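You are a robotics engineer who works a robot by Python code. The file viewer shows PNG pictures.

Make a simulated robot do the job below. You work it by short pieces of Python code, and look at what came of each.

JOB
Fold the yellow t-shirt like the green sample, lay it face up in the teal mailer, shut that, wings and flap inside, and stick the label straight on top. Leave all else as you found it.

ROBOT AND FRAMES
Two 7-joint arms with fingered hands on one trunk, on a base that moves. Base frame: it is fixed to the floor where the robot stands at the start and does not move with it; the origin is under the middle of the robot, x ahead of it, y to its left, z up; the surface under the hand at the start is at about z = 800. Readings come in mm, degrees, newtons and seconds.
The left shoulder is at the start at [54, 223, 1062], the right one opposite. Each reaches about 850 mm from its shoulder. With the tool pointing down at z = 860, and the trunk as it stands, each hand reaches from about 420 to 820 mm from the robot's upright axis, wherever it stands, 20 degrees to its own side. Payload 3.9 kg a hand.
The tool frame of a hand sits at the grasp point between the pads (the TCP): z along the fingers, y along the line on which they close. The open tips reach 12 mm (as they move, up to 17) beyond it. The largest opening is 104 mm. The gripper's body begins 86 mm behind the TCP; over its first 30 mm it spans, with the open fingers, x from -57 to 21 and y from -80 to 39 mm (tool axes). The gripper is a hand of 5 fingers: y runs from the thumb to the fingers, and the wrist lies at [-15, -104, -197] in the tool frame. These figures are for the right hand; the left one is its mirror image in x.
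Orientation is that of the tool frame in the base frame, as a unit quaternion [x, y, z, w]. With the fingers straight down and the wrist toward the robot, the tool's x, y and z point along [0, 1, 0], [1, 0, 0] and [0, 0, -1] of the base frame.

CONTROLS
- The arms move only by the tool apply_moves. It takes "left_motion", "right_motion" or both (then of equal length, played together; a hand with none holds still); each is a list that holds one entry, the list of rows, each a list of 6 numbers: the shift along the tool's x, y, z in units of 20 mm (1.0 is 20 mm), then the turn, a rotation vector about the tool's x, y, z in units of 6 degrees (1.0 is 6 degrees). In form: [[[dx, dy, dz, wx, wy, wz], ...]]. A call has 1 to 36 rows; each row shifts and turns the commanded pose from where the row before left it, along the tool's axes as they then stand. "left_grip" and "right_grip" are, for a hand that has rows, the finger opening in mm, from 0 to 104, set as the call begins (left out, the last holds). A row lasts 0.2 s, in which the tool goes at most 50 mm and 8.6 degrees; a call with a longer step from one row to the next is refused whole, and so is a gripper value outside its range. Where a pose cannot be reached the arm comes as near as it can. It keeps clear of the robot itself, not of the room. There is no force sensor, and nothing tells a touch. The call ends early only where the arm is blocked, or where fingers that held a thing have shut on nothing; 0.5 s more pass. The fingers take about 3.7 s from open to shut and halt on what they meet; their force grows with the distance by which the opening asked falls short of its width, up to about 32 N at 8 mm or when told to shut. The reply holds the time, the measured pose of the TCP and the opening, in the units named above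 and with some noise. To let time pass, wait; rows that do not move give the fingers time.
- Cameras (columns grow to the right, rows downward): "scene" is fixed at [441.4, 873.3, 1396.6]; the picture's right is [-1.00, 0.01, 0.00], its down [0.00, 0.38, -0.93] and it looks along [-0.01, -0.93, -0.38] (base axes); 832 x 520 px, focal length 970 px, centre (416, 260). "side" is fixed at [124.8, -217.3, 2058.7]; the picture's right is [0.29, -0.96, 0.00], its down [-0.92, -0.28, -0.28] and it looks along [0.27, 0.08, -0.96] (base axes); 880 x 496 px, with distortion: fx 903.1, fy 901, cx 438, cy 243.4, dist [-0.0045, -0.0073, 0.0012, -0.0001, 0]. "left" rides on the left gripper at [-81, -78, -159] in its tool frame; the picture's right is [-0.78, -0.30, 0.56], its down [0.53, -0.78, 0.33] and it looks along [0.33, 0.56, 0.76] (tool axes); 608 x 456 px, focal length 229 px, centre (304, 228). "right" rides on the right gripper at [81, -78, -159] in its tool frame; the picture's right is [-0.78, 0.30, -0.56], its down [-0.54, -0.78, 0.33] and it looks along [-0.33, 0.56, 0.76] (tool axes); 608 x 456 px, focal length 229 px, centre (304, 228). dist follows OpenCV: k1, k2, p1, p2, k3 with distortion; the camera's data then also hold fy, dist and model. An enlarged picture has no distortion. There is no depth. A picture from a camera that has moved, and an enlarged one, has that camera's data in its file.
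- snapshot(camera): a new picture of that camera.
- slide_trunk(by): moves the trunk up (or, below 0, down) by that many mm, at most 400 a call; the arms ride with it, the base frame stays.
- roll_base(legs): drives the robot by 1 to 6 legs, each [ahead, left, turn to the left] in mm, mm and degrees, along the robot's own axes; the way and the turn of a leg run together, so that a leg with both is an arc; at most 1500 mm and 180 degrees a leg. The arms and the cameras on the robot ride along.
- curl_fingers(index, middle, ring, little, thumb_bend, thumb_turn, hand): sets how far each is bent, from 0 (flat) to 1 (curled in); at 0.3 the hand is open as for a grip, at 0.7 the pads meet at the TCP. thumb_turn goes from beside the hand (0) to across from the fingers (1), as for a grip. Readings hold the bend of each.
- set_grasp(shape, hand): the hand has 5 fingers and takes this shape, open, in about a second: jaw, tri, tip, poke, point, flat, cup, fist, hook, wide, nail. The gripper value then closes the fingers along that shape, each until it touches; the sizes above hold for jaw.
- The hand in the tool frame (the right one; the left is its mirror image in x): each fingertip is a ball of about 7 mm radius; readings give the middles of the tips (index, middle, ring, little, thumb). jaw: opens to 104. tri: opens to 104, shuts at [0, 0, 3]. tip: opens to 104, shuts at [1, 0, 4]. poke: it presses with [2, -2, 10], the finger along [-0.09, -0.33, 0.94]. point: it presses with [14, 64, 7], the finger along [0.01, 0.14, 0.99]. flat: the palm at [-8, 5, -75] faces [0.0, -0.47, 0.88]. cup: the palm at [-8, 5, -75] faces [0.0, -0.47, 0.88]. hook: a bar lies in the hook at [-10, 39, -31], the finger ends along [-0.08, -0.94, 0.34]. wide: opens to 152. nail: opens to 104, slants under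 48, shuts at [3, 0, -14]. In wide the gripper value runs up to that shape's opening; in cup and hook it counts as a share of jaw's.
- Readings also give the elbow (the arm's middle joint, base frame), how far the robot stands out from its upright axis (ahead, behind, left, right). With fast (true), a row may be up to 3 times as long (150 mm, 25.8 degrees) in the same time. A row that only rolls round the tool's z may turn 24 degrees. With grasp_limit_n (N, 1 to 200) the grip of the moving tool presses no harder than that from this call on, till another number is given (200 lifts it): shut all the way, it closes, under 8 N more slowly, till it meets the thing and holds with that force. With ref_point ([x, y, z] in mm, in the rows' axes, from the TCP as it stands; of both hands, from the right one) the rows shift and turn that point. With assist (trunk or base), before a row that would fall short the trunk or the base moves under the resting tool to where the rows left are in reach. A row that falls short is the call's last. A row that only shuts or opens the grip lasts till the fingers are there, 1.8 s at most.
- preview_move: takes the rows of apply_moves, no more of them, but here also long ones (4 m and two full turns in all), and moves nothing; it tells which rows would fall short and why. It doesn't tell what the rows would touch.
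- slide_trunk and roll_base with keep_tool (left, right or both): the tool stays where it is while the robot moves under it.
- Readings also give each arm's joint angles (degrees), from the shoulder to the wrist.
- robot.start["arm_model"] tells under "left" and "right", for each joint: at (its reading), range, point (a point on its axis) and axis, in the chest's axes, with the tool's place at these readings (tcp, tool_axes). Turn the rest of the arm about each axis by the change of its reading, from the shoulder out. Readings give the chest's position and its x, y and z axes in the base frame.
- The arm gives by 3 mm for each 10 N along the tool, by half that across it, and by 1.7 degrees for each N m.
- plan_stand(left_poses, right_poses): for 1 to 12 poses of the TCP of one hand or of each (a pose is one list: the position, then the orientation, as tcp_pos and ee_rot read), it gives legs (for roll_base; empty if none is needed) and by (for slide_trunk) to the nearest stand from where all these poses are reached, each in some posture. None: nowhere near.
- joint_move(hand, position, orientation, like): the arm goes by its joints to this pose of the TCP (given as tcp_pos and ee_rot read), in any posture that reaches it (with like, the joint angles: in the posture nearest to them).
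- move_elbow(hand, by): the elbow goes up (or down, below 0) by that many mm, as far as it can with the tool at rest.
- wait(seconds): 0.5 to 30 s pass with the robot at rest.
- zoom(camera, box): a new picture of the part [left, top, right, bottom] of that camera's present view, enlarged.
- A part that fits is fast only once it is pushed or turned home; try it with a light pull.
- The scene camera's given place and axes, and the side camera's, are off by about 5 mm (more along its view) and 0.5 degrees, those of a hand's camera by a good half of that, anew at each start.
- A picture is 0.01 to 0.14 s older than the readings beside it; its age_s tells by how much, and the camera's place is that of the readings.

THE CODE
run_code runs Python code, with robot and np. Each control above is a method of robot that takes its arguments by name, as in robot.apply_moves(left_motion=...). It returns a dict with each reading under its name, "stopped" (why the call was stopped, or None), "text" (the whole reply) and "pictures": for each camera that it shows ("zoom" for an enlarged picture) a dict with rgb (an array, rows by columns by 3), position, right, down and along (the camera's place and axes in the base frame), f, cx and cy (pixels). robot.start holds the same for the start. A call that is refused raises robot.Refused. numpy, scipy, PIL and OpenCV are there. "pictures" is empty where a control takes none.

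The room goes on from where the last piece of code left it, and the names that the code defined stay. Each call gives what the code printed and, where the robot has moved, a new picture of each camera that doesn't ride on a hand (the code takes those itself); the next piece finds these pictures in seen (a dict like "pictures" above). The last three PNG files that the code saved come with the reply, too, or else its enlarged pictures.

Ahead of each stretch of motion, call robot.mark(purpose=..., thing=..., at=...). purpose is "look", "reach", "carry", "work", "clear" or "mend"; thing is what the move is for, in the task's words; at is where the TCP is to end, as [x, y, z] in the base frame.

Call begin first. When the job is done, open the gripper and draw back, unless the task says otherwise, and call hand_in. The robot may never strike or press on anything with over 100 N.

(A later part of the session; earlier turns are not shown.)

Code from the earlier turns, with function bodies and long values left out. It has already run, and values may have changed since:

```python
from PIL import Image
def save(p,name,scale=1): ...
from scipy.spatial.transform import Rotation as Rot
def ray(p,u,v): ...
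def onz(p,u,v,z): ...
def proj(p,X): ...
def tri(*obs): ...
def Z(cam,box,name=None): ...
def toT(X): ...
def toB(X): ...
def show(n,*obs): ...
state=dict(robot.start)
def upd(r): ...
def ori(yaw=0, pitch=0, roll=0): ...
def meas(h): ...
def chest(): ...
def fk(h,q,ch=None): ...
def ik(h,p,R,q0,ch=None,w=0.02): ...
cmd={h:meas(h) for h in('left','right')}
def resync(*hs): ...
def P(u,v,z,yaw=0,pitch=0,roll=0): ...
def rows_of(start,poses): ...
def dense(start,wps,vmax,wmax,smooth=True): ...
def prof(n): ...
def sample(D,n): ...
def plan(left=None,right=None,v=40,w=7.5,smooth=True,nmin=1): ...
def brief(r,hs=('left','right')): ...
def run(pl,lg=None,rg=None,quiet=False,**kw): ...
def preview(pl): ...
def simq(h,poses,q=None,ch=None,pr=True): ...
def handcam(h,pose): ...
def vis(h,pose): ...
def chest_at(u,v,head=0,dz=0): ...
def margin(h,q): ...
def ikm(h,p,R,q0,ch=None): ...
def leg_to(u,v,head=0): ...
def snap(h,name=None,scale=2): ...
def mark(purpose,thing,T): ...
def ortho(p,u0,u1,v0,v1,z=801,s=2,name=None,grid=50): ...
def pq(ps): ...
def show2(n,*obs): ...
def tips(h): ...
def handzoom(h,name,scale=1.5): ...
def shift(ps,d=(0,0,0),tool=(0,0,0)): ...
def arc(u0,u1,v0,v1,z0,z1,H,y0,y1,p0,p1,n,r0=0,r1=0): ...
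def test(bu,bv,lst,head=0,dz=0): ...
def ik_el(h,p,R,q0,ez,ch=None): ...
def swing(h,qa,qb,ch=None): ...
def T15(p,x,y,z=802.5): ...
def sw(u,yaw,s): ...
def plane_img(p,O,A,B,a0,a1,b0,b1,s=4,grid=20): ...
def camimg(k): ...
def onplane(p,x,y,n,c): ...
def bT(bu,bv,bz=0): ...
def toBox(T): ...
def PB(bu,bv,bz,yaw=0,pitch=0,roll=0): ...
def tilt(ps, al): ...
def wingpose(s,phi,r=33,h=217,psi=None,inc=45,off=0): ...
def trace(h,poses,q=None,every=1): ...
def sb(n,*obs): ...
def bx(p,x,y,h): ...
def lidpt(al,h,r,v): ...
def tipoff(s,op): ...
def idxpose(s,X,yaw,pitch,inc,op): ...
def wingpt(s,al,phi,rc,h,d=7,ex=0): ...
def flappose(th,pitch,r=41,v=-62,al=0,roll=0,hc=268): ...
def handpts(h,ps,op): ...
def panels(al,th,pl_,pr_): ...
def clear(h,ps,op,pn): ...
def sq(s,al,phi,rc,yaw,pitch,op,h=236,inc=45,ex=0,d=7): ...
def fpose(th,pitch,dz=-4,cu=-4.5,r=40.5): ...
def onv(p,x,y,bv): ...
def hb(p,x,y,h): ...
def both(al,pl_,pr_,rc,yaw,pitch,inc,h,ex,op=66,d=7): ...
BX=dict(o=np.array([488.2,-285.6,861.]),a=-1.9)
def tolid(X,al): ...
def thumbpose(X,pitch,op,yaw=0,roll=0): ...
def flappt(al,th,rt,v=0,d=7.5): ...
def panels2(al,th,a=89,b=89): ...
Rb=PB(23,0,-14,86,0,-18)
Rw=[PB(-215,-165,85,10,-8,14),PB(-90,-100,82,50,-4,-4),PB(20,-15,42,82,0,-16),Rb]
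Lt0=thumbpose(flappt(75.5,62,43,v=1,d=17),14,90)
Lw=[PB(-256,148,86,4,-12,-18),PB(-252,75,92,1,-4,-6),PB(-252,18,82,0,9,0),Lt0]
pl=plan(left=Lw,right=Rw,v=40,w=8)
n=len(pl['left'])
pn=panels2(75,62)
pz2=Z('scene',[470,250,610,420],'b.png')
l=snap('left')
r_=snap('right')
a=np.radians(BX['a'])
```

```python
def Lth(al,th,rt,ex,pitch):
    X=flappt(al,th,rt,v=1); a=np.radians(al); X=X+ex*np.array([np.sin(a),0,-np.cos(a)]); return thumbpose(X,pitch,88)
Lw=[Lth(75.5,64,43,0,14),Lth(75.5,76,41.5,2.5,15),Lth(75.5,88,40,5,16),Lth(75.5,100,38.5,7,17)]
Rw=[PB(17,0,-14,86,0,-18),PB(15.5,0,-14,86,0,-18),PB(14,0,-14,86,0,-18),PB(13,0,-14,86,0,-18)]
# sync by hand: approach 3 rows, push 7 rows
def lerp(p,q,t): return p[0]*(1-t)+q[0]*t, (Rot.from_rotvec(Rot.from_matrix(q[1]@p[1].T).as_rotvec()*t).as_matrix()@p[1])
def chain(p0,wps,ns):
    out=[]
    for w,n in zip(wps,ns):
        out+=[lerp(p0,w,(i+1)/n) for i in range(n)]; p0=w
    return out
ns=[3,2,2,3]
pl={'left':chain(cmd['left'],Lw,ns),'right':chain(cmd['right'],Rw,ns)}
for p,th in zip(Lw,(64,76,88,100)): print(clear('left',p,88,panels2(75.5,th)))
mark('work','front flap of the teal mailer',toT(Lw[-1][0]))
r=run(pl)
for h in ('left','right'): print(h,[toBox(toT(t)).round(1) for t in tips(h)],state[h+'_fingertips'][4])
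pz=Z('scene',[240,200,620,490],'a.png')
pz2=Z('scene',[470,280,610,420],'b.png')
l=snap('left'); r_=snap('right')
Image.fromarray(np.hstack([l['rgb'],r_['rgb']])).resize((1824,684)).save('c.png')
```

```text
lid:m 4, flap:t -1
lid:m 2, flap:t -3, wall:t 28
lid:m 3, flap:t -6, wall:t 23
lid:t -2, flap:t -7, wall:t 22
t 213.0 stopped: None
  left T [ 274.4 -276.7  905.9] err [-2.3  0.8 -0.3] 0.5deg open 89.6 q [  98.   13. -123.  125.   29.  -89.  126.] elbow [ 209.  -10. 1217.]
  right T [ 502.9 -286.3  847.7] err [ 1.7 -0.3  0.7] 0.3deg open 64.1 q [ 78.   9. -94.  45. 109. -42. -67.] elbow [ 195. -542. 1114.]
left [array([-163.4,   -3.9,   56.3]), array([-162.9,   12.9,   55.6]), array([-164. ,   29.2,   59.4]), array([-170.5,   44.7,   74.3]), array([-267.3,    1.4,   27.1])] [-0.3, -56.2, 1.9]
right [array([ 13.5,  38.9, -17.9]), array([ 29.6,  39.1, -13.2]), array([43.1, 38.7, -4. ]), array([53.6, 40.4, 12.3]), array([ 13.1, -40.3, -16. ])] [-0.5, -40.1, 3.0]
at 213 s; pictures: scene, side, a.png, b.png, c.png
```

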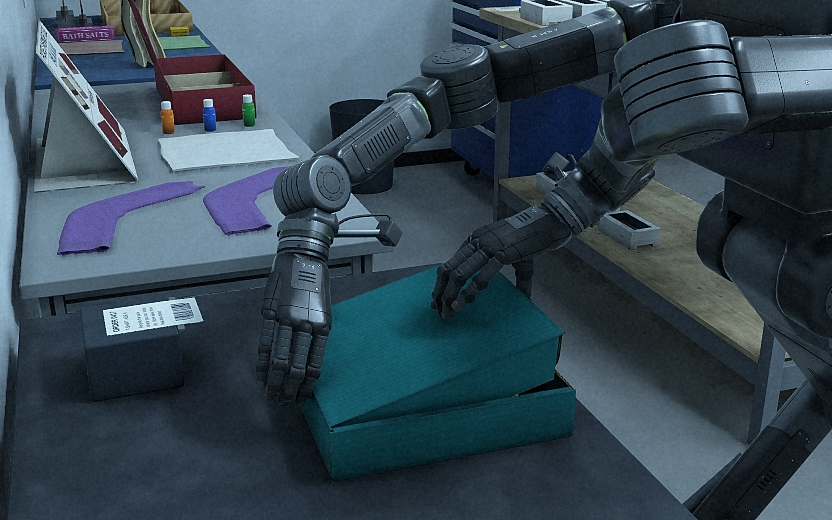

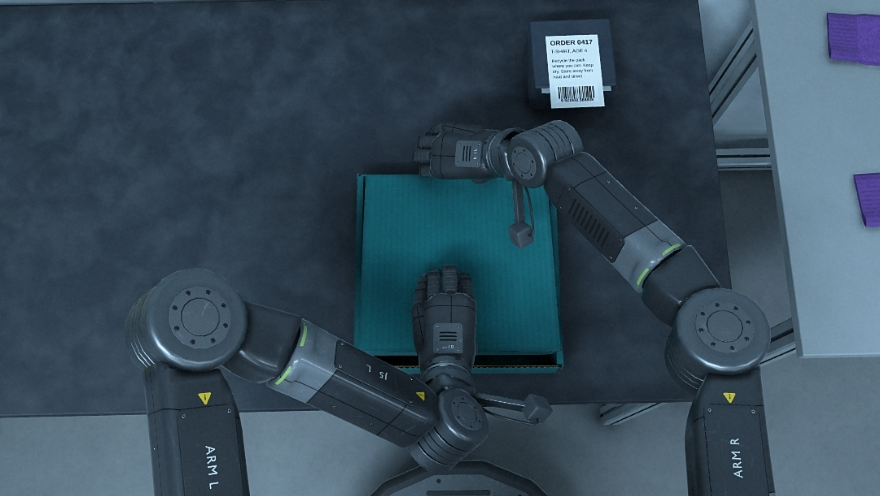

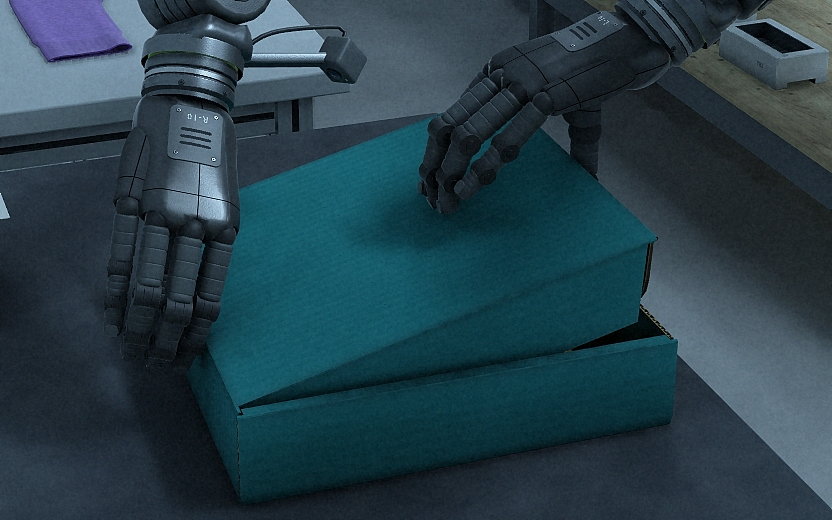

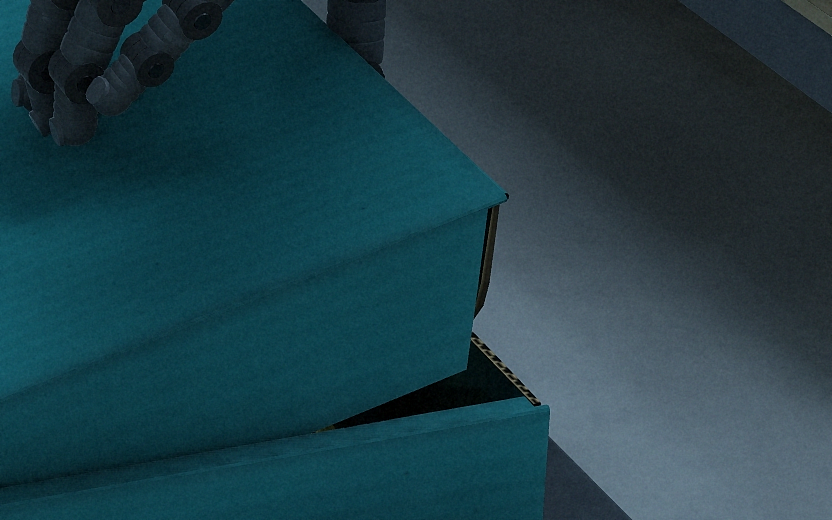

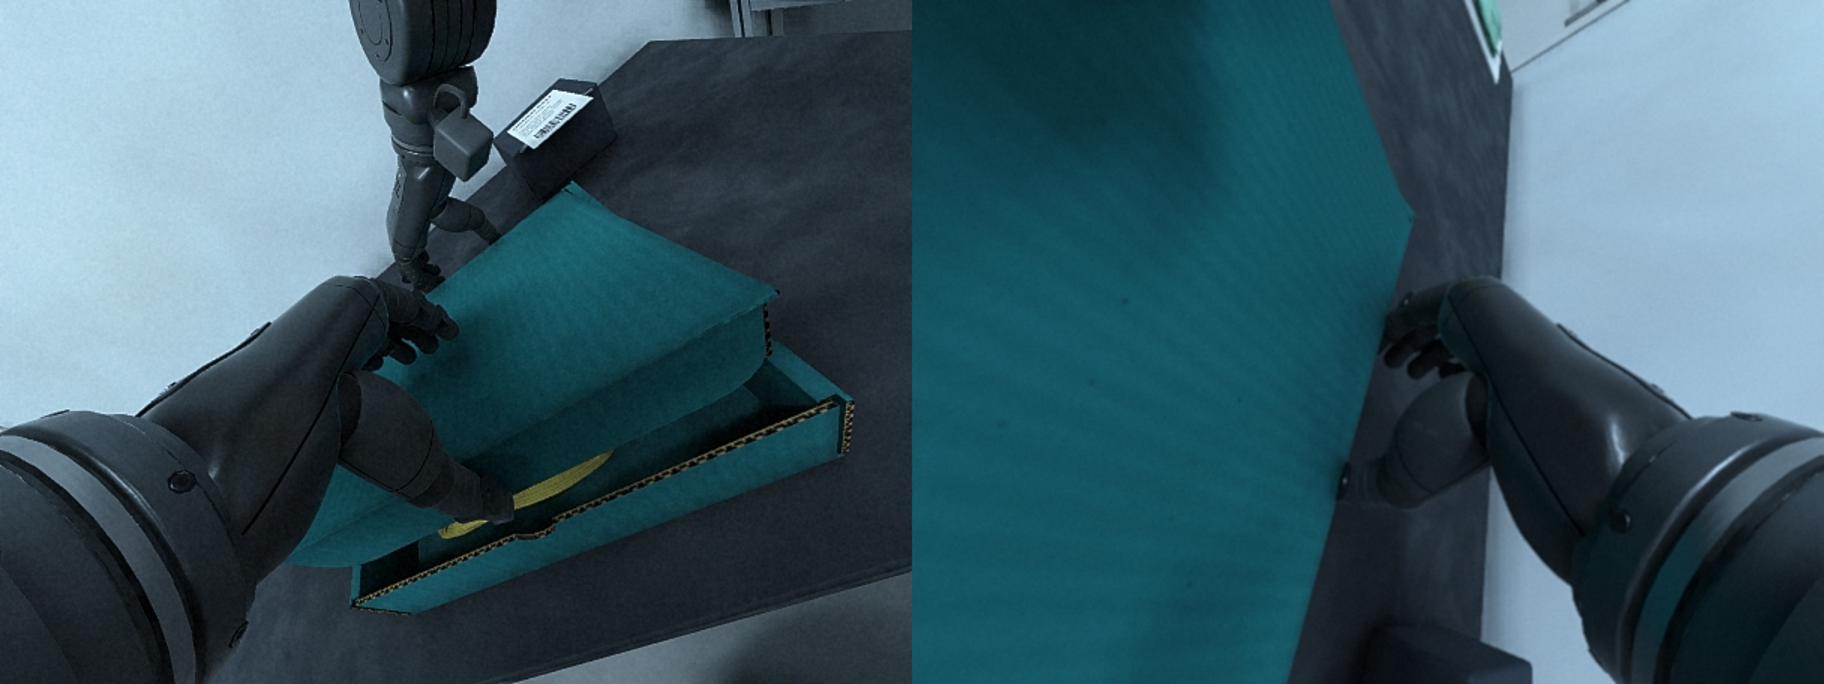

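```python
print('crease',onv(pz2,508,197,127).round(1),'flap',onv(pz2,498,207,119).round(1),onv(pz2,488,305,119).round(1),'wall corner',onv(pz2,548,406,139).round(1))
L0=cmd['left']
wp=[tilt(L0,2.5),shift(tilt(L0,5.2),(0,0,-1))]
pl=plan(left=wp,v=6,w=3); print(len(pl['left']))
mark('work','lid and front flap of the teal mailer',toT(wp[-1][0]))
r=run(pl)
for h in ('left',): print(h,[toBox(toT(t)).round(1) for t in tips(h)],state[h+'_fingertips'][4])
pz2=Z('scene',[470,280,610,420],'b.png')
l=snap('left','a.png',1.5)
hz2=Z('left',[280,230,600,420],'c.png')
```

```text
crease [-257.4  127.    65.3] flap [-258.4  119.    58. ] [-257.2  119.    25.7] wall corner [-268.9  139.     0.3]
5
t 214.8 stopped: None
  left T [ 271.  -276.5  885.7] err [-2.4  1.  -0.1] 0.5deg open 88.7 q [  89.   13. -122.  124.   17.  -97.  125.] elbow [ 209.   -7. 1166.]
left [array([-168.1,   -3.8,   40.7]), array([-167.5,   13. ,   40. ]), array([-168.9,   29.3,   43.7]), array([-176. ,   45.2,   57.8]), array([-265.7,    2.3,    2.5])] [0.4, -53.1, 2.7]
at 215 s; pictures: scene, side, b.png, a.png, c.png
```

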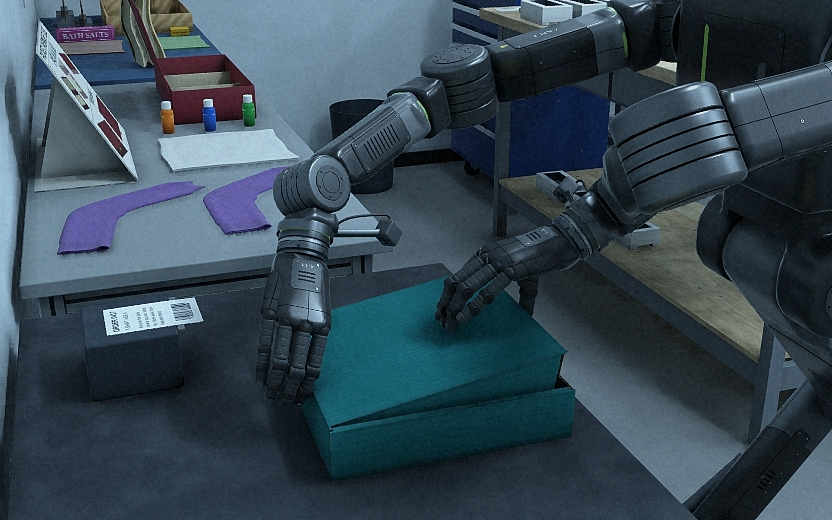

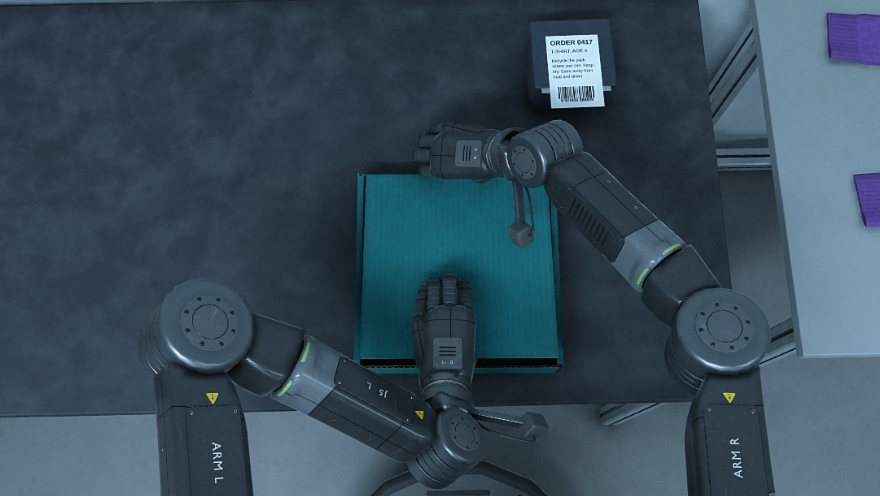

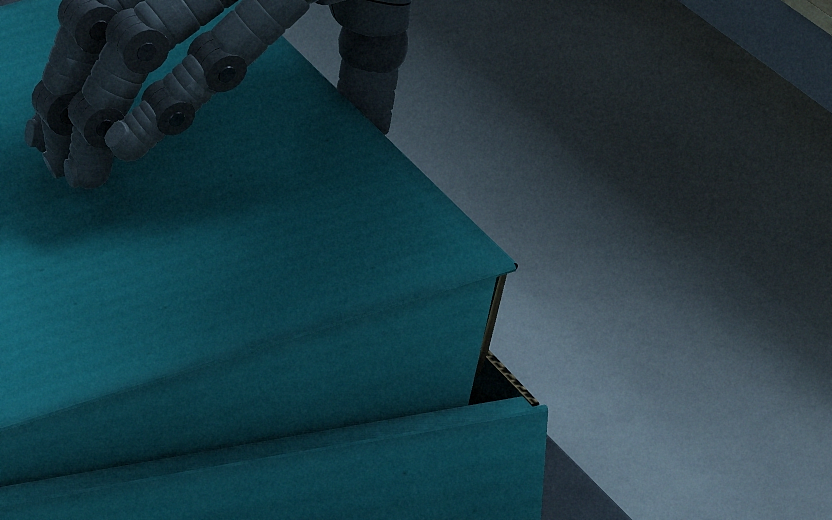

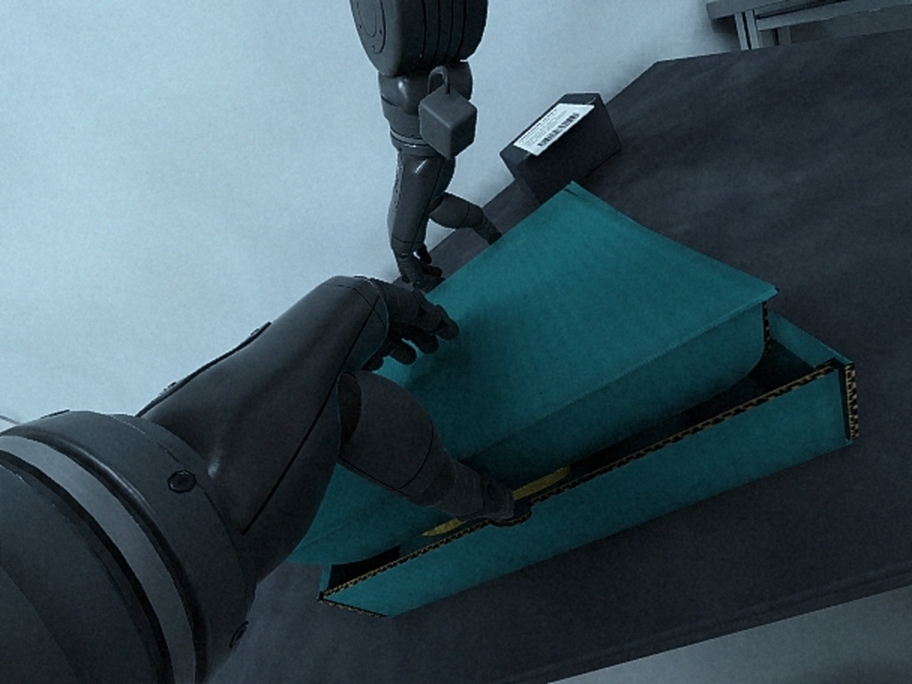

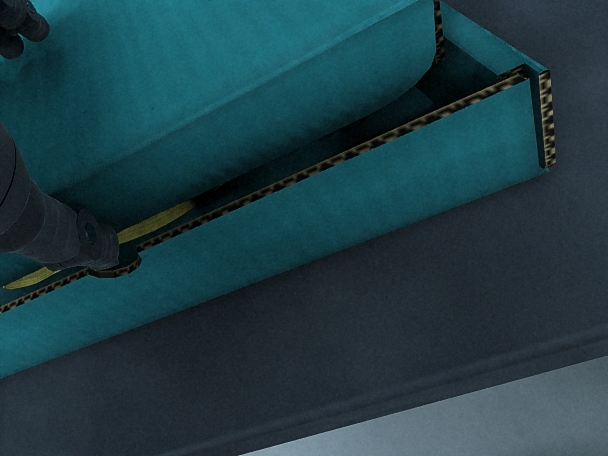

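```python
print('crease',onv(pz2,516,266,127).round(1))
A_=idxpose(1,np.array([-167.5,-4.5,36.]),0,13.5,0,104)
B1=idxpose(1,np.array([-169,-4.5,20.]),0,4.5,0,104)
B2=idxpose(1,np.array([-170,-4.5,5.]),0,-3,0,104)
for p in (A_,B1,B2): print([(n,q.round()) for n,q,r_ in handpts('left',p,104) if n=='t'][0])
Rr=PB(20,0,-14,86,0,-18)
ns=[4,3,4]
pl={'left':chain(cmd['left'],[A_,B1,B2],ns),'right':chain(cmd['right'],[PB(16,0,-14,86,0,-18),Rr,Rr],ns)}
mark('work','lid of the teal mailer',toT(B2[0]))
r=run(pl,lg=104)
print([toBox(toT(t)).round(1) for t in tips('left')])
pz2=Z('scene',[300,300,610,490],'b.png')
l=snap('left','a.png',1.5)
hz2=Z('left',[280,230,600,420],'c.png')
```

```text
crease [-261.5  127.    42.1]
('t', array([-283.,    2.,    9.]))
('t', array([-288.,    2.,   12.]))
('t', array([-289.,    1.,   12.]))
t 217.5 stopped: None
  left T [ 261.9 -276.3  875.5] err [2.3 0.2 2.9] 1.0deg open 98.8 q [  91.   19. -112.  118.   44.  -80.  109.] elbow [ 203.   25. 1181.]
  right T [ 508.1 -285.1  847.6] err [-0.1  1.1  0.6] 0.1deg open 65.9 q [ 78.   8. -92.  42. 110. -43. -70.] elbow [ 195. -534. 1112.]
[array([-168. ,   -4.1,    9.9]), array([-166.8,   13.6,    8.6]), array([-167.4,   29.4,   12.3]), array([-168.9,   45.1,   31.5]), array([-285.6,    2.1,   14.6])]
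at 218 s; pictures: scene, side, b.png, a.png, c.png
```

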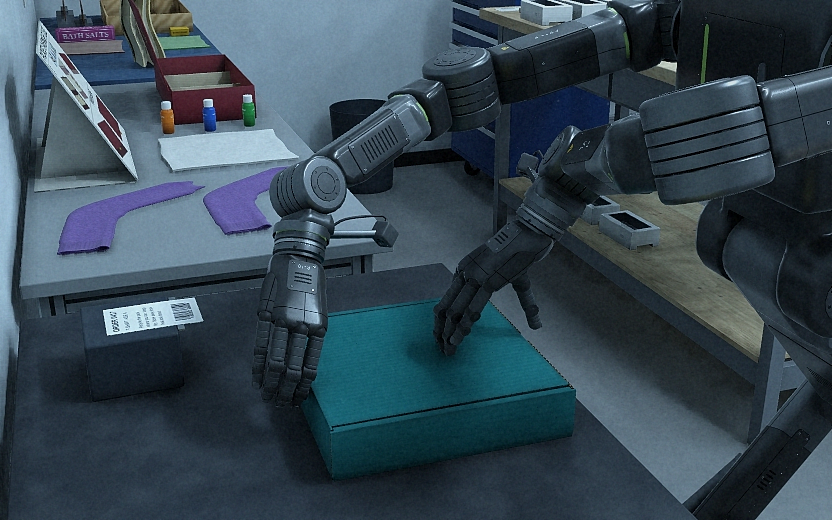

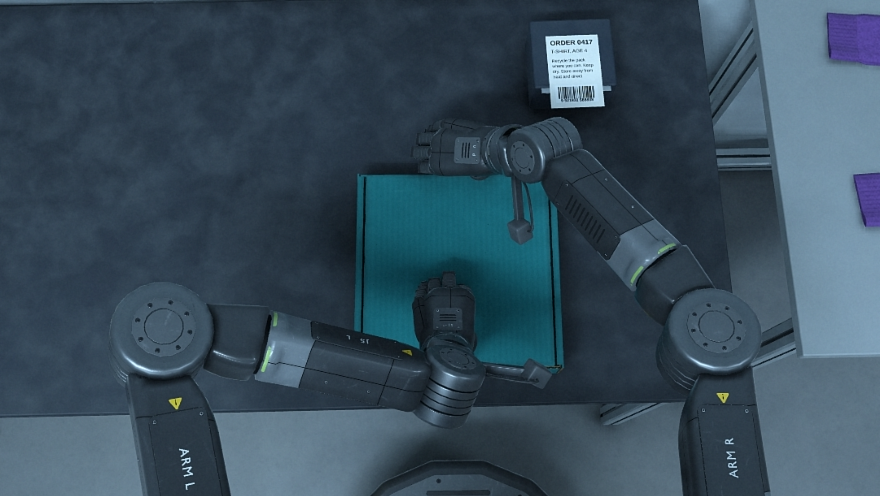

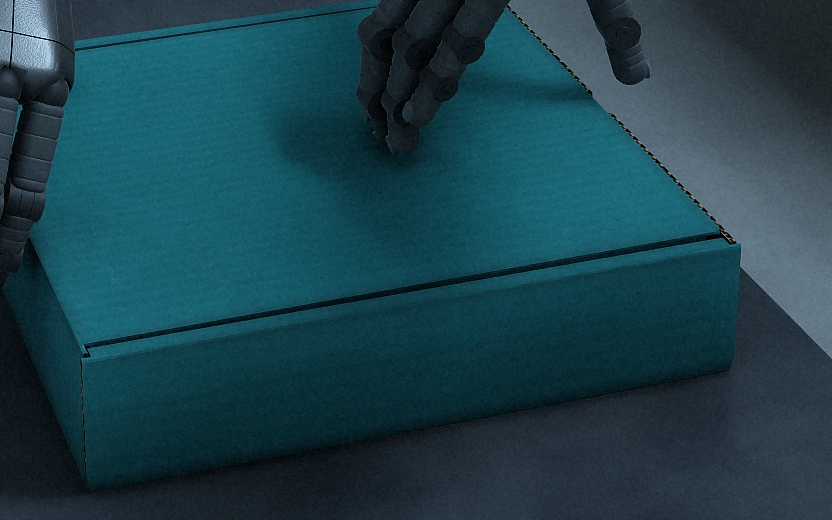

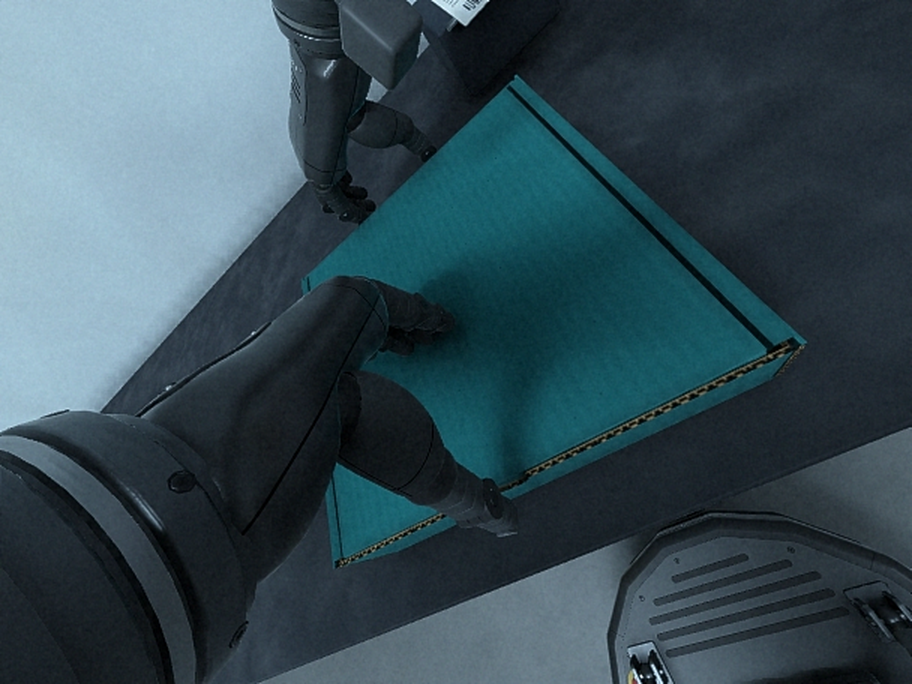

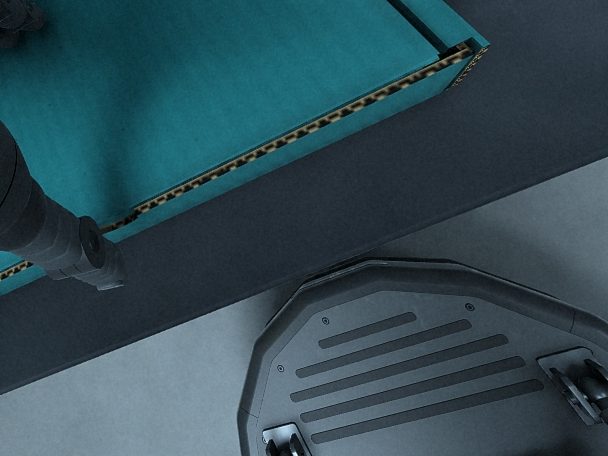

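```python
zs=Z('scene',[70,280,220,410],'a.png')
zt=Z('side',[515,10,635,120],'b.png')
zs2=Z('scene',[150,285,215,345],'c.png')
```

```text
at 218 s; pictures: a.png, b.png, c.png
```

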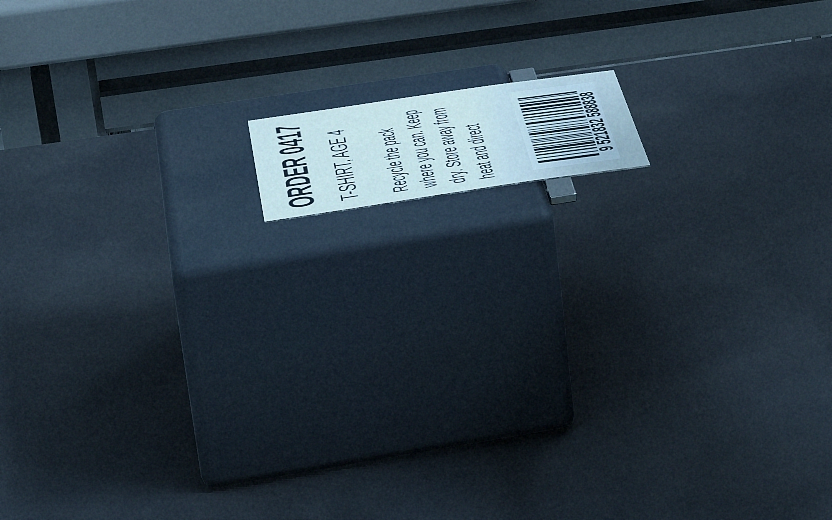

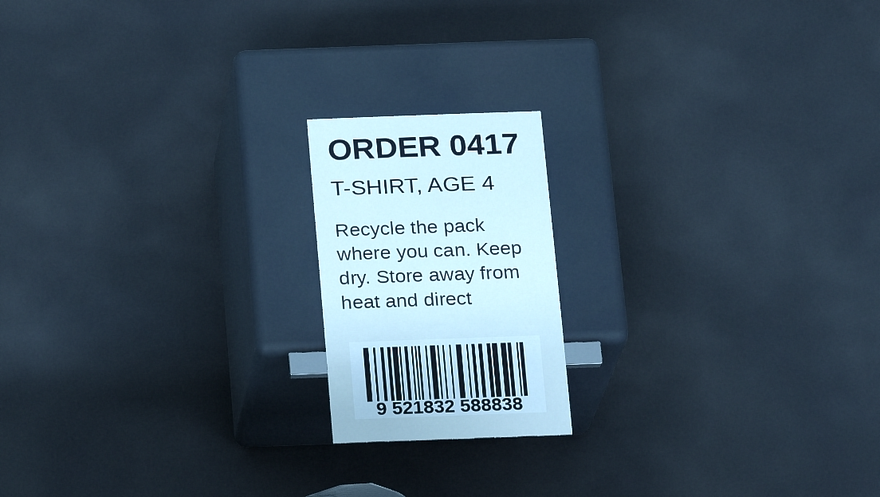

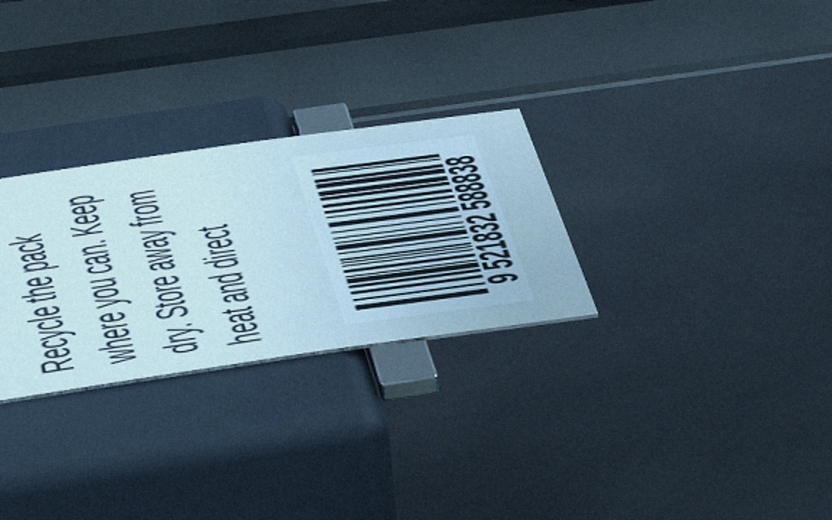

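```python
sc=dict(FLn=(650,165),FRn=(614,70),BR=(248,121),BL=(265,221),barL=(576,194),barR=(533,68))
sd=dict(FLn=(333,443),FRn=(572,434),BR=(541,111),BL=(307,119),barL=(290,376),barR=(602,363))
Lb={}
for k_ in sc:
    X,e=tri((zs,*sc[k_]),(zt,*sd[k_])); Lb[k_]=toT(X); print(k_,toT(X).round(1),e,toT(onz(zt,*sd[k_],876)).round(1))
z1=Z('side',[340,160,380,190],'a.png'); z2=Z('scene',[315,412,355,442],'b.png')
z3=Z('side',[535,160,575,190]); z4=Z('scene',[560,375,600,405]); z5=Z('side',[340,355,380,385])
Image.fromarray(np.vstack([np.hstack([z1['rgb'],z3['rgb']]),np.hstack([z5['rgb'],z5['rgb']*0])])).save('a.png')
Image.fromarray(np.hstack([z2['rgb'],z4['rgb']])).save('b.png')
print(z1['rgb'].shape,z2['rgb'].shape)
```

```text
FLn [ 594.  -416.7  875.4] [2.2, 2.2] [ 596.1 -417.4  876. ]
FRn [ 595.8 -492.9  875.2] [2.2, 2.2] [ 597.8 -493.5  876. ]
BR [ 710.3 -490.9  875.2] [2.4, 2.4] [ 712.5 -491.5  876. ]
BL [ 708.3 -414.4  875.9] [2.5, 2.5] [ 711.  -415.1  876. ]
barL [ 617.8 -404.4  874.9] [2.2, 2.2] [ 619.6 -405.   876. ]
barR [ 620.5 -504.3  874.6] [2.3, 2.3] [ 622.3 -504.8  876. ]
(497, 880, 3) (520, 832, 3)
at 218 s; pictures: a.png, b.png
```

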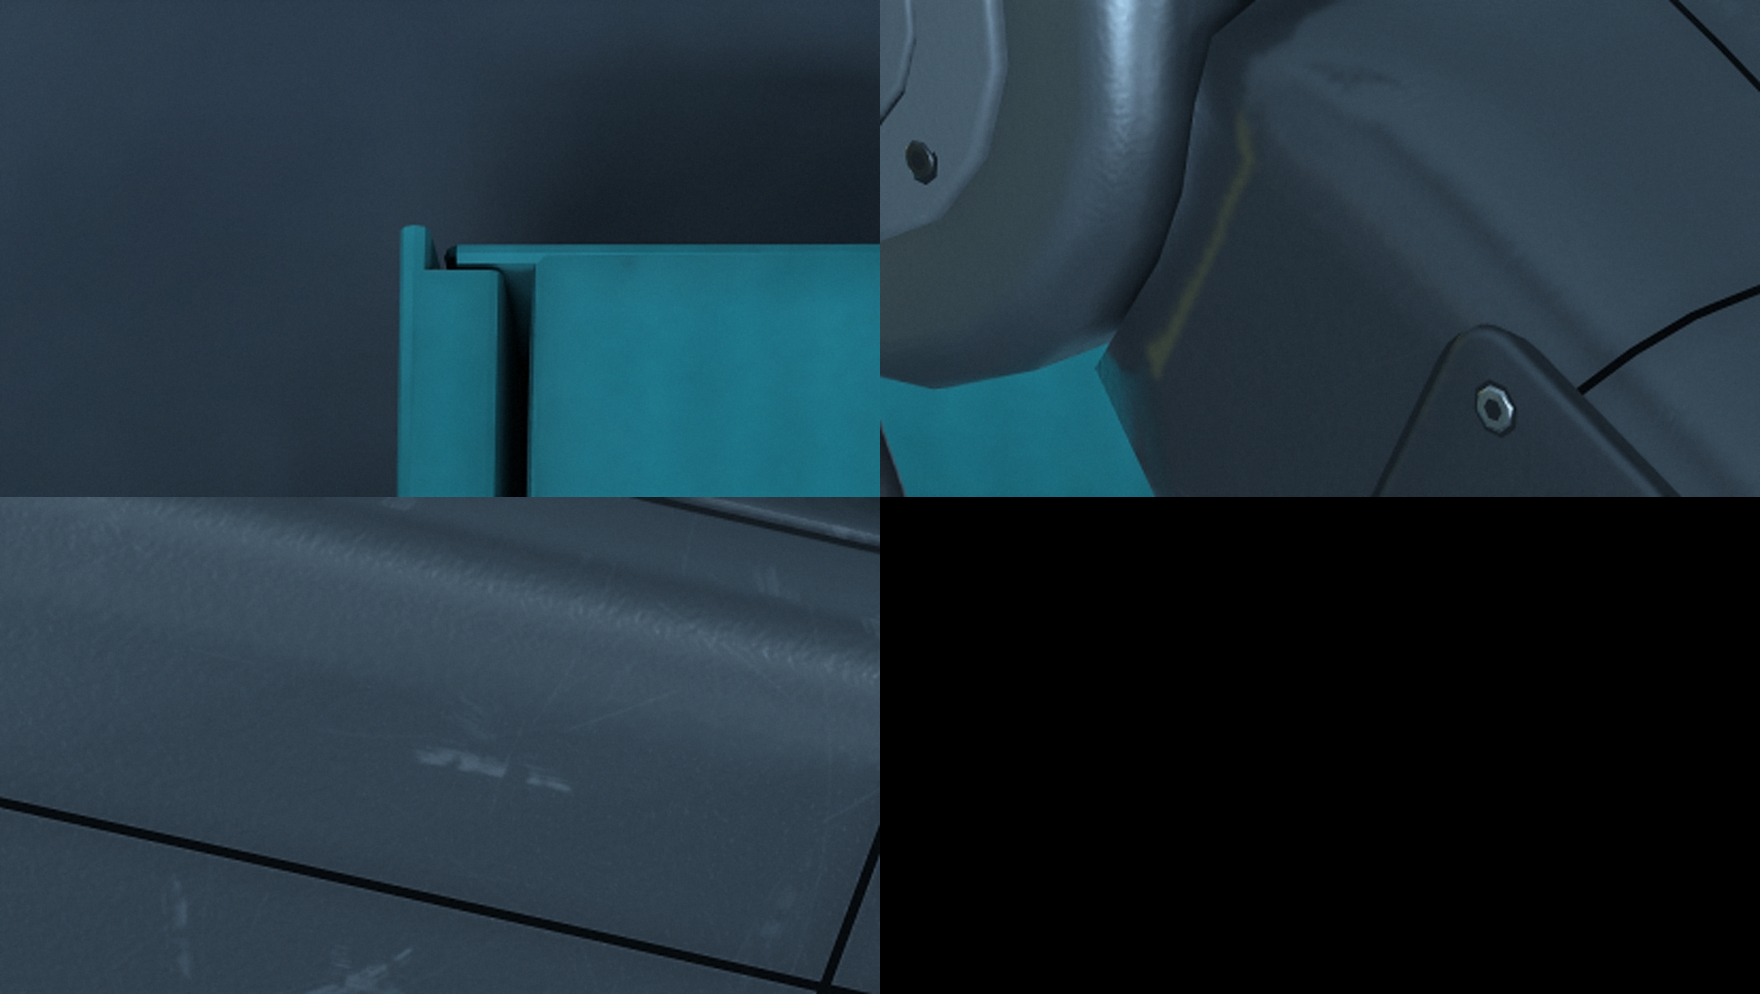

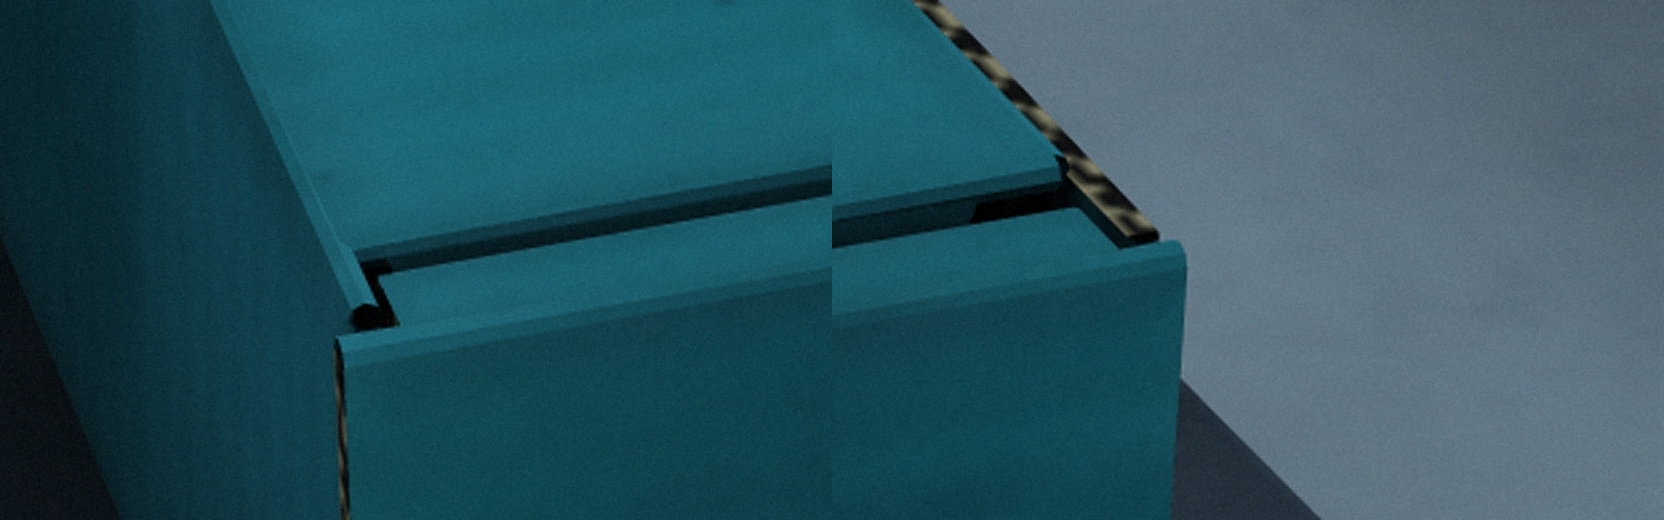

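```python
LN=np.array([584,-458.5,875.5]); lyaw=0.4
def labelpose(back=0,up=0,pitch=50,depth=12.5):
    a=np.radians(lyaw); d=np.array([np.cos(a),np.sin(a),0]); n=np.array([-d[1],d[0],0])
    return P(*(LN+d*(depth-back)+n*3+np.array([0,0,2.5+up])),lyaw,pitch,0)
pre=labelpose(back=38,up=2)
Rw=[PB(28,-6,42,80,2,-16),PB(45,-105,62,42,24,-7),shift(labelpose(back=48,up=22,pitch=46),(0,5,0)),pre]
Lw=[shift(cmd['left'],(0,2,30)),PB(-170,70,75,-30,0,-8),PB(-100,105,70,-65,0,-12)]
pl=plan(left=Lw,right=Rw,v=40,w=8); n=len(pl['left']); print(n)
pn=panels2(90,92)
for i in range(n): print(i,'L',clear('left',pl['left'][i],max(0,104-5.6*i),pn),'| R',toBox(toT(pl['right'][i][0])).round(),clear('right',pl['right'][i],max(32,66-5.6*i),pn))
q=trace('right',pl['right']+[labelpose()],every=4)
q=trace('right',[labelpose(back=20,up=90),PB(-60,-90,110,0,50,0),PB(-170,0,90,0,50,0),PB(-179,0,18,0,50,0),PB(-215,0,18,0,50,0)],q=q)
print(clear('right',PB(-179,0,18,0,50,0),0,pn), '|',clear('right',PB(-179,0,18,0,45,0),0,pn))
trace('left',pl['left']+[PB(-84,0,14,-75,0,-10)],every=4)
preview(pl)
```

```text
15
0 L lid:m 6, flap:t 24, wall:t 21 | R [22. -1. -1.] lid:t 5, rear:t 7
1 L lid:m 26 | R [25. -3. 28.] lid:t 22, rear:t 24
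2 L  | R [ 31. -11.  46.] 
3 L  | R [ 35. -26.  52.] 
4 L  | R [ 37. -46.  57.] 
5 L  | R [ 40. -68.  60.] 
6 L  | R [ 42. -89.  61.] 
7 L  | R [  45. -105.   62.] 
8 L  | R [  48. -118.   61.] 
9 L  | R [  50. -130.   59.] 
10 L  | R [  52. -142.   56.] 
11 L  | R [  55. -151.   50.] 
12 L  | R [  62. -160.   43.] 
13 L  | R [  70. -165.   31.] 
14 L  | R [  76. -168.   19.] 
  r 0 [22. -1. -1.] [ 79.   8. -92.  43. 110. -43. -68.] e0 wrist [ -33. -102.  191.] elb [-283. -261.  257.]
  r 4 [ 37. -46.  57.] [ 84.  22. -98.  62. 103. -27. -35.] e0 wrist [ -57. -161.  224.] elb [-292. -340.  290.]
  r 8 [  48. -118.   61.] [ 67.  35. -76.  78.  39. -23.  28.] e0 wrist [-109. -218.  186.] elb [-343. -407.  220.]
  r 12 [  62. -160.   43.] [ 36.  21. -39.  81. -22. -32.  58.] e0 wrist [-149. -193.  112.] elb [-410. -344.   86.]
  r 15 [ 114. -166.   17.] [ 38.   8. -23.  59. -55. -15.  75.] e0 wrist [-104. -190.   64.] elb [-395. -270.   78.]
  r 0 [  94. -167.  107.] [ 41.  19. -36.  79. -25. -32.  59.] e0 wrist [-124. -191.  154.] elb [-387. -331.  101.]
  r 1 [-60. -90. 110.] [ 23.  15. -40. 111. -38. -56.  56.] e0 wrist [-278. -105.  157.] elb [-468. -311.   41.]
  r 2 [-170.   -0.   90.] [ 13.   6. -54. 117. -59. -66.  57.] e0 wrist [-388.  -15.  137.] elb [-528. -253.   12.]
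  r 3 [-179.    0.   18.] [  9.   9. -57. 108. -67. -62.  72.] e0 wrist [-397.  -15.   65.] elb [-549. -271.    9.]
  r 4 [-215.   -0.   18.] [  5.  10. -59. 112. -71. -64.  72.] e0 wrist [-433.  -15.   65.] elb [-573. -278.    7.]
lid:t 2, flap:t2 21, wall:t2 25 | lid:t 2, flap:t2 28
  l 0 [-229.    2.   21.] [  92.   19. -111.  118.   46.  -80.  108.] e0 wrist [-323.   17.  224.] elb [-294.  302.  323.]
  l 4 [-204.   35.   67.] [  98.   34. -110.  121.   50.  -61.   86.] e0 wrist [-290.   91.  266.] elb [-330.  378.  355.]
  l 8 [-156.   80.   75.] [ 100.   44. -113.  108.   77.  -36.   36.] e0 wrist [-211.  179.  268.] elb [-364.  424.  360.]
  l 12 [-112.  102.   72.] [ 89.  40. -98.  84. 113. -49. -23.] e0 wrist [-120.  219.  263.] elb [-350.  409.  315.]
  l 15 [-84.  -0.  14.] [ 81.  18. -94.  59. 118. -55. -44.] e0 wrist [-64. 114. 206.] elb [-298.  295.  269.]
every row is in reach
left fingertips at the last pose, as now bent (base frame): [[461.0, -93.0, 929.0], [475.0, -83.0, 925.0], [487.0, -71.0, 925.0], [499.0, -57.0, 941.0], [388.0, -1.0, 929.0]]
right fingertips at the last pose, as now bent (base frame): [[698.0, -242.0, 909.0], [704.0, -258.0, 909.0], [707.0, -274.0, 912.0], [703.0, -291.0, 922.0], [650.0, -265.0, 848.0]]
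at 218 s; pictures: scene, side
```

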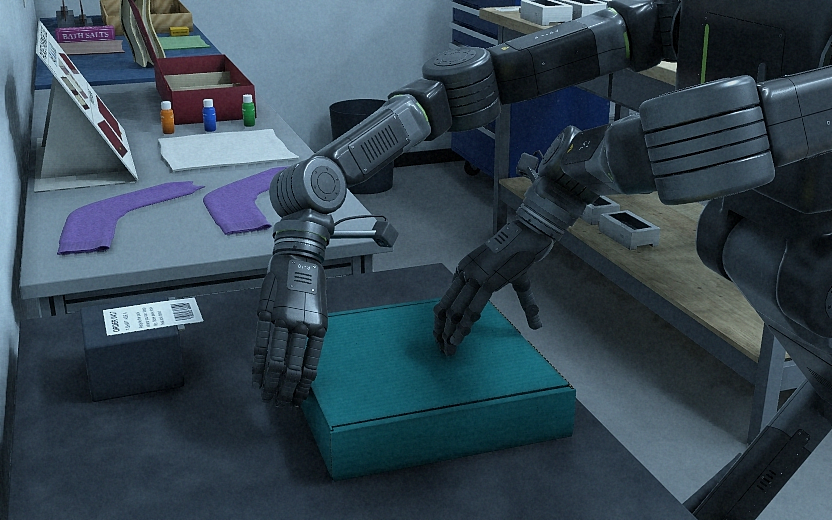

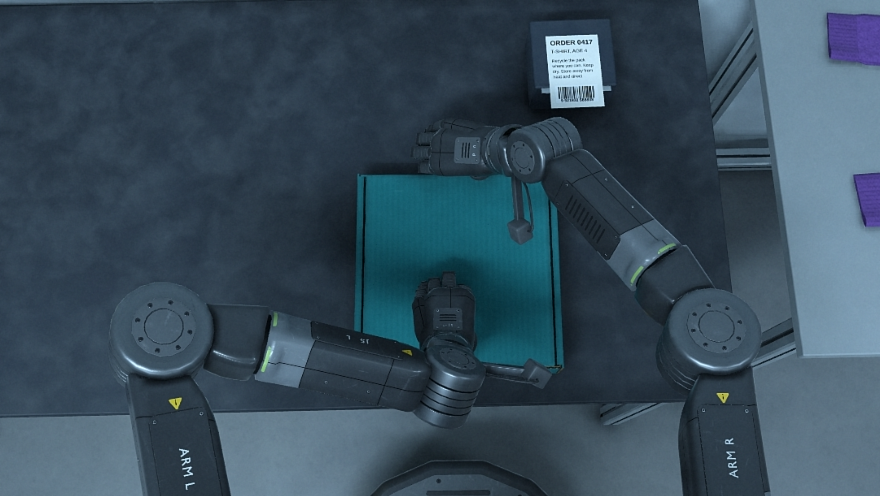

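```python
def labelpose(back=0,up=0,pitch=47,depth=12.5):
    a=np.radians(lyaw); d=np.array([np.cos(a),np.sin(a),0]); n=np.array([-d[1],d[0],0])
    return P(*(LN+d*(depth-back)+n*3+np.array([0,0,2.5+up])),lyaw,pitch,0)
pre=labelpose(back=42,up=3)
Rw=[PB(28,-6,42,80,2,-16),PB(45,-105,62,42,24,-7),shift(labelpose(back=50,up=22,pitch=44),(0,5,0)),pre]
pl=plan(left=Lw,right=Rw,v=40,w=8)
mark('reach','label',toT(labelpose()[0]))
r=run(pl,lg=30,rg=32)
print([toT(t).round(1) for t in tips('right')])
zs=Z('scene',[70,260,620,490],'a.png')
r_=snap('right','b.png',1.5)
hz=Z('right',[200,150,400,350],'c.png')
```

```text
t 221.1 stopped: None
  left T [ 392.  -175.5  930.3] err [ 0.3  1.8 -0.7] 0.2deg open 29.0 q [  90.   37. -100.   77.  123.  -53.  -36.] elbow [ 161.  119. 1179.]
  right T [ 554.7 -454.   881. ] err [0.2 1.8 0. ] 0.2deg open 32.2 q [ 37.  21. -43.  75. -38. -31.  77.] elbow [  70. -613.  949.]
[array([ 573.6, -448.2,  895.2]), array([ 574.7, -464.8,  895. ]), array([ 571.5, -481. ,  898.7]), array([ 563.6, -497.1,  908. ]), array([ 541.1, -454. ,  861.2])]
at 221 s; pictures: scene, side, a.png, b.png, c.png
```

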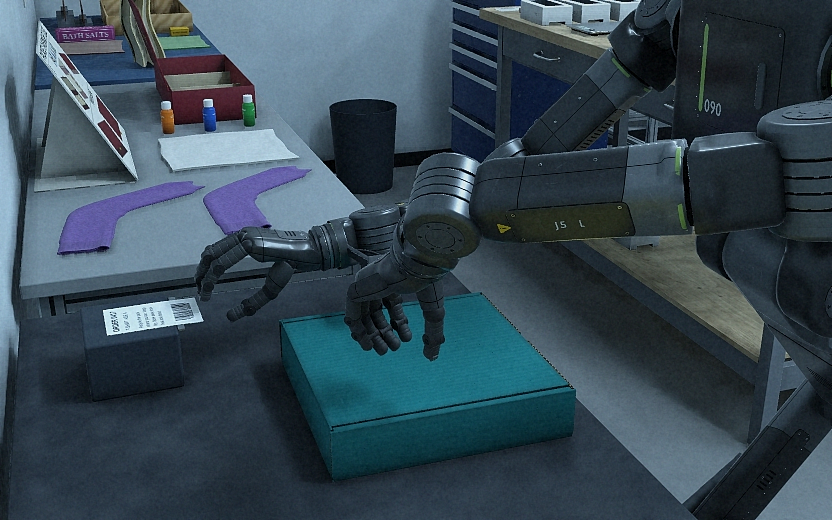

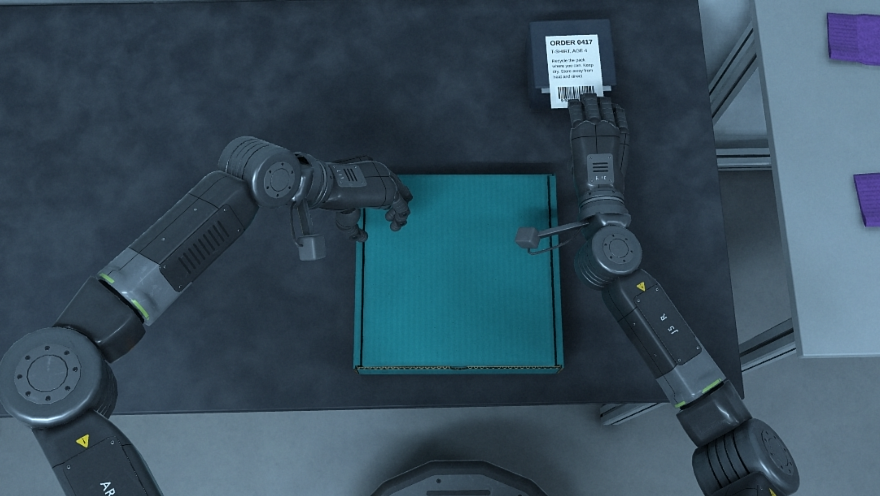

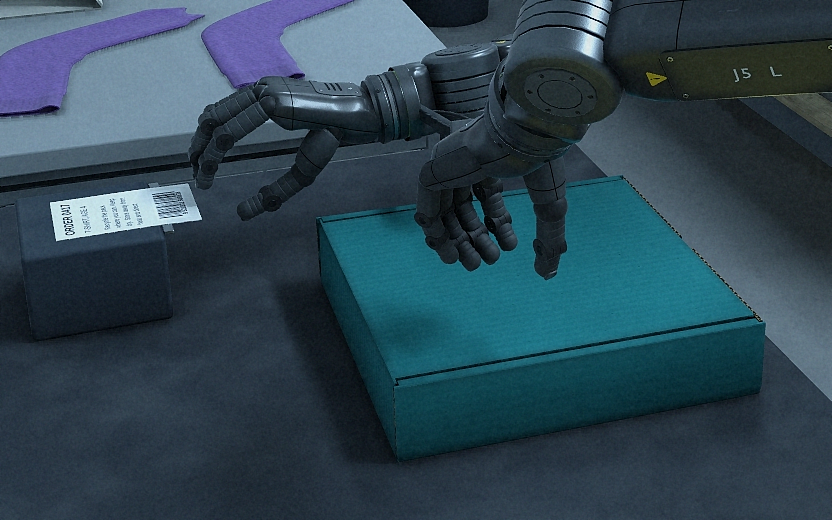

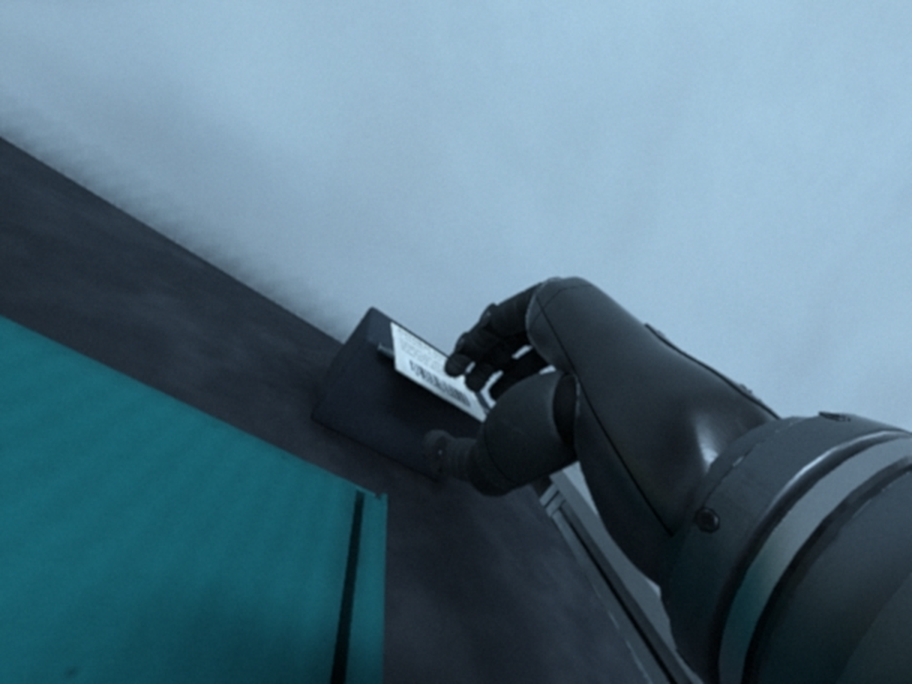

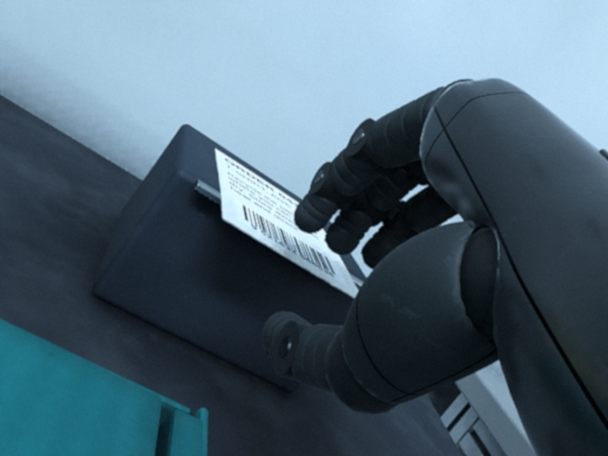

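```python
zs=Z('scene',[150,265,270,340],'a.png'); zt=Z('side',[530,60,640,130],'b.png')
for t in tips('right')[[0,1,2,4]]: print(toT(t).round(1),proj(zs,t).round(),proj(zt,t).round(),proj(hz,t).round())
o,d=ray(hz,222,219)
for z in (873,874.5,876,877.5): print(z,toT(onz(hz,222,219,z)).round(1),toT(onz(hz,215,149,z)).round(1),toT(onz(hz,355,298,z)).round(1))
```

```text
[ 573.6 -448.2  895.2] [442. 200.] [375. 402.] [306. 217.]
[ 574.7 -464.8  895. ] [423. 167.] [458. 395.] [337. 237.]
[ 571.5 -481.   898.7] [427. 114.] [544. 401.] [374. 253.]
[ 541.1 -454.   861.2] [628. 332.] [389. 619.] [278. 336.]
873 [ 586.  -424.5  873. ] [ 708.2 -424.4  873. ] [ 589.7 -497.8  873. ]
874.5 [ 581.  -423.2  874.5] [ 700.1 -423.2  874.5] [ 584.5 -494.7  874.5]
876 [ 575.9 -422.   876. ] [ 691.9 -421.9  876. ] [ 579.3 -491.6  876. ]
877.5 [ 570.8 -420.7  877.5] [ 683.7 -420.7  877.5] [ 574.2 -488.5  877.5]
at 221 s; pictures: a.png, b.png
```

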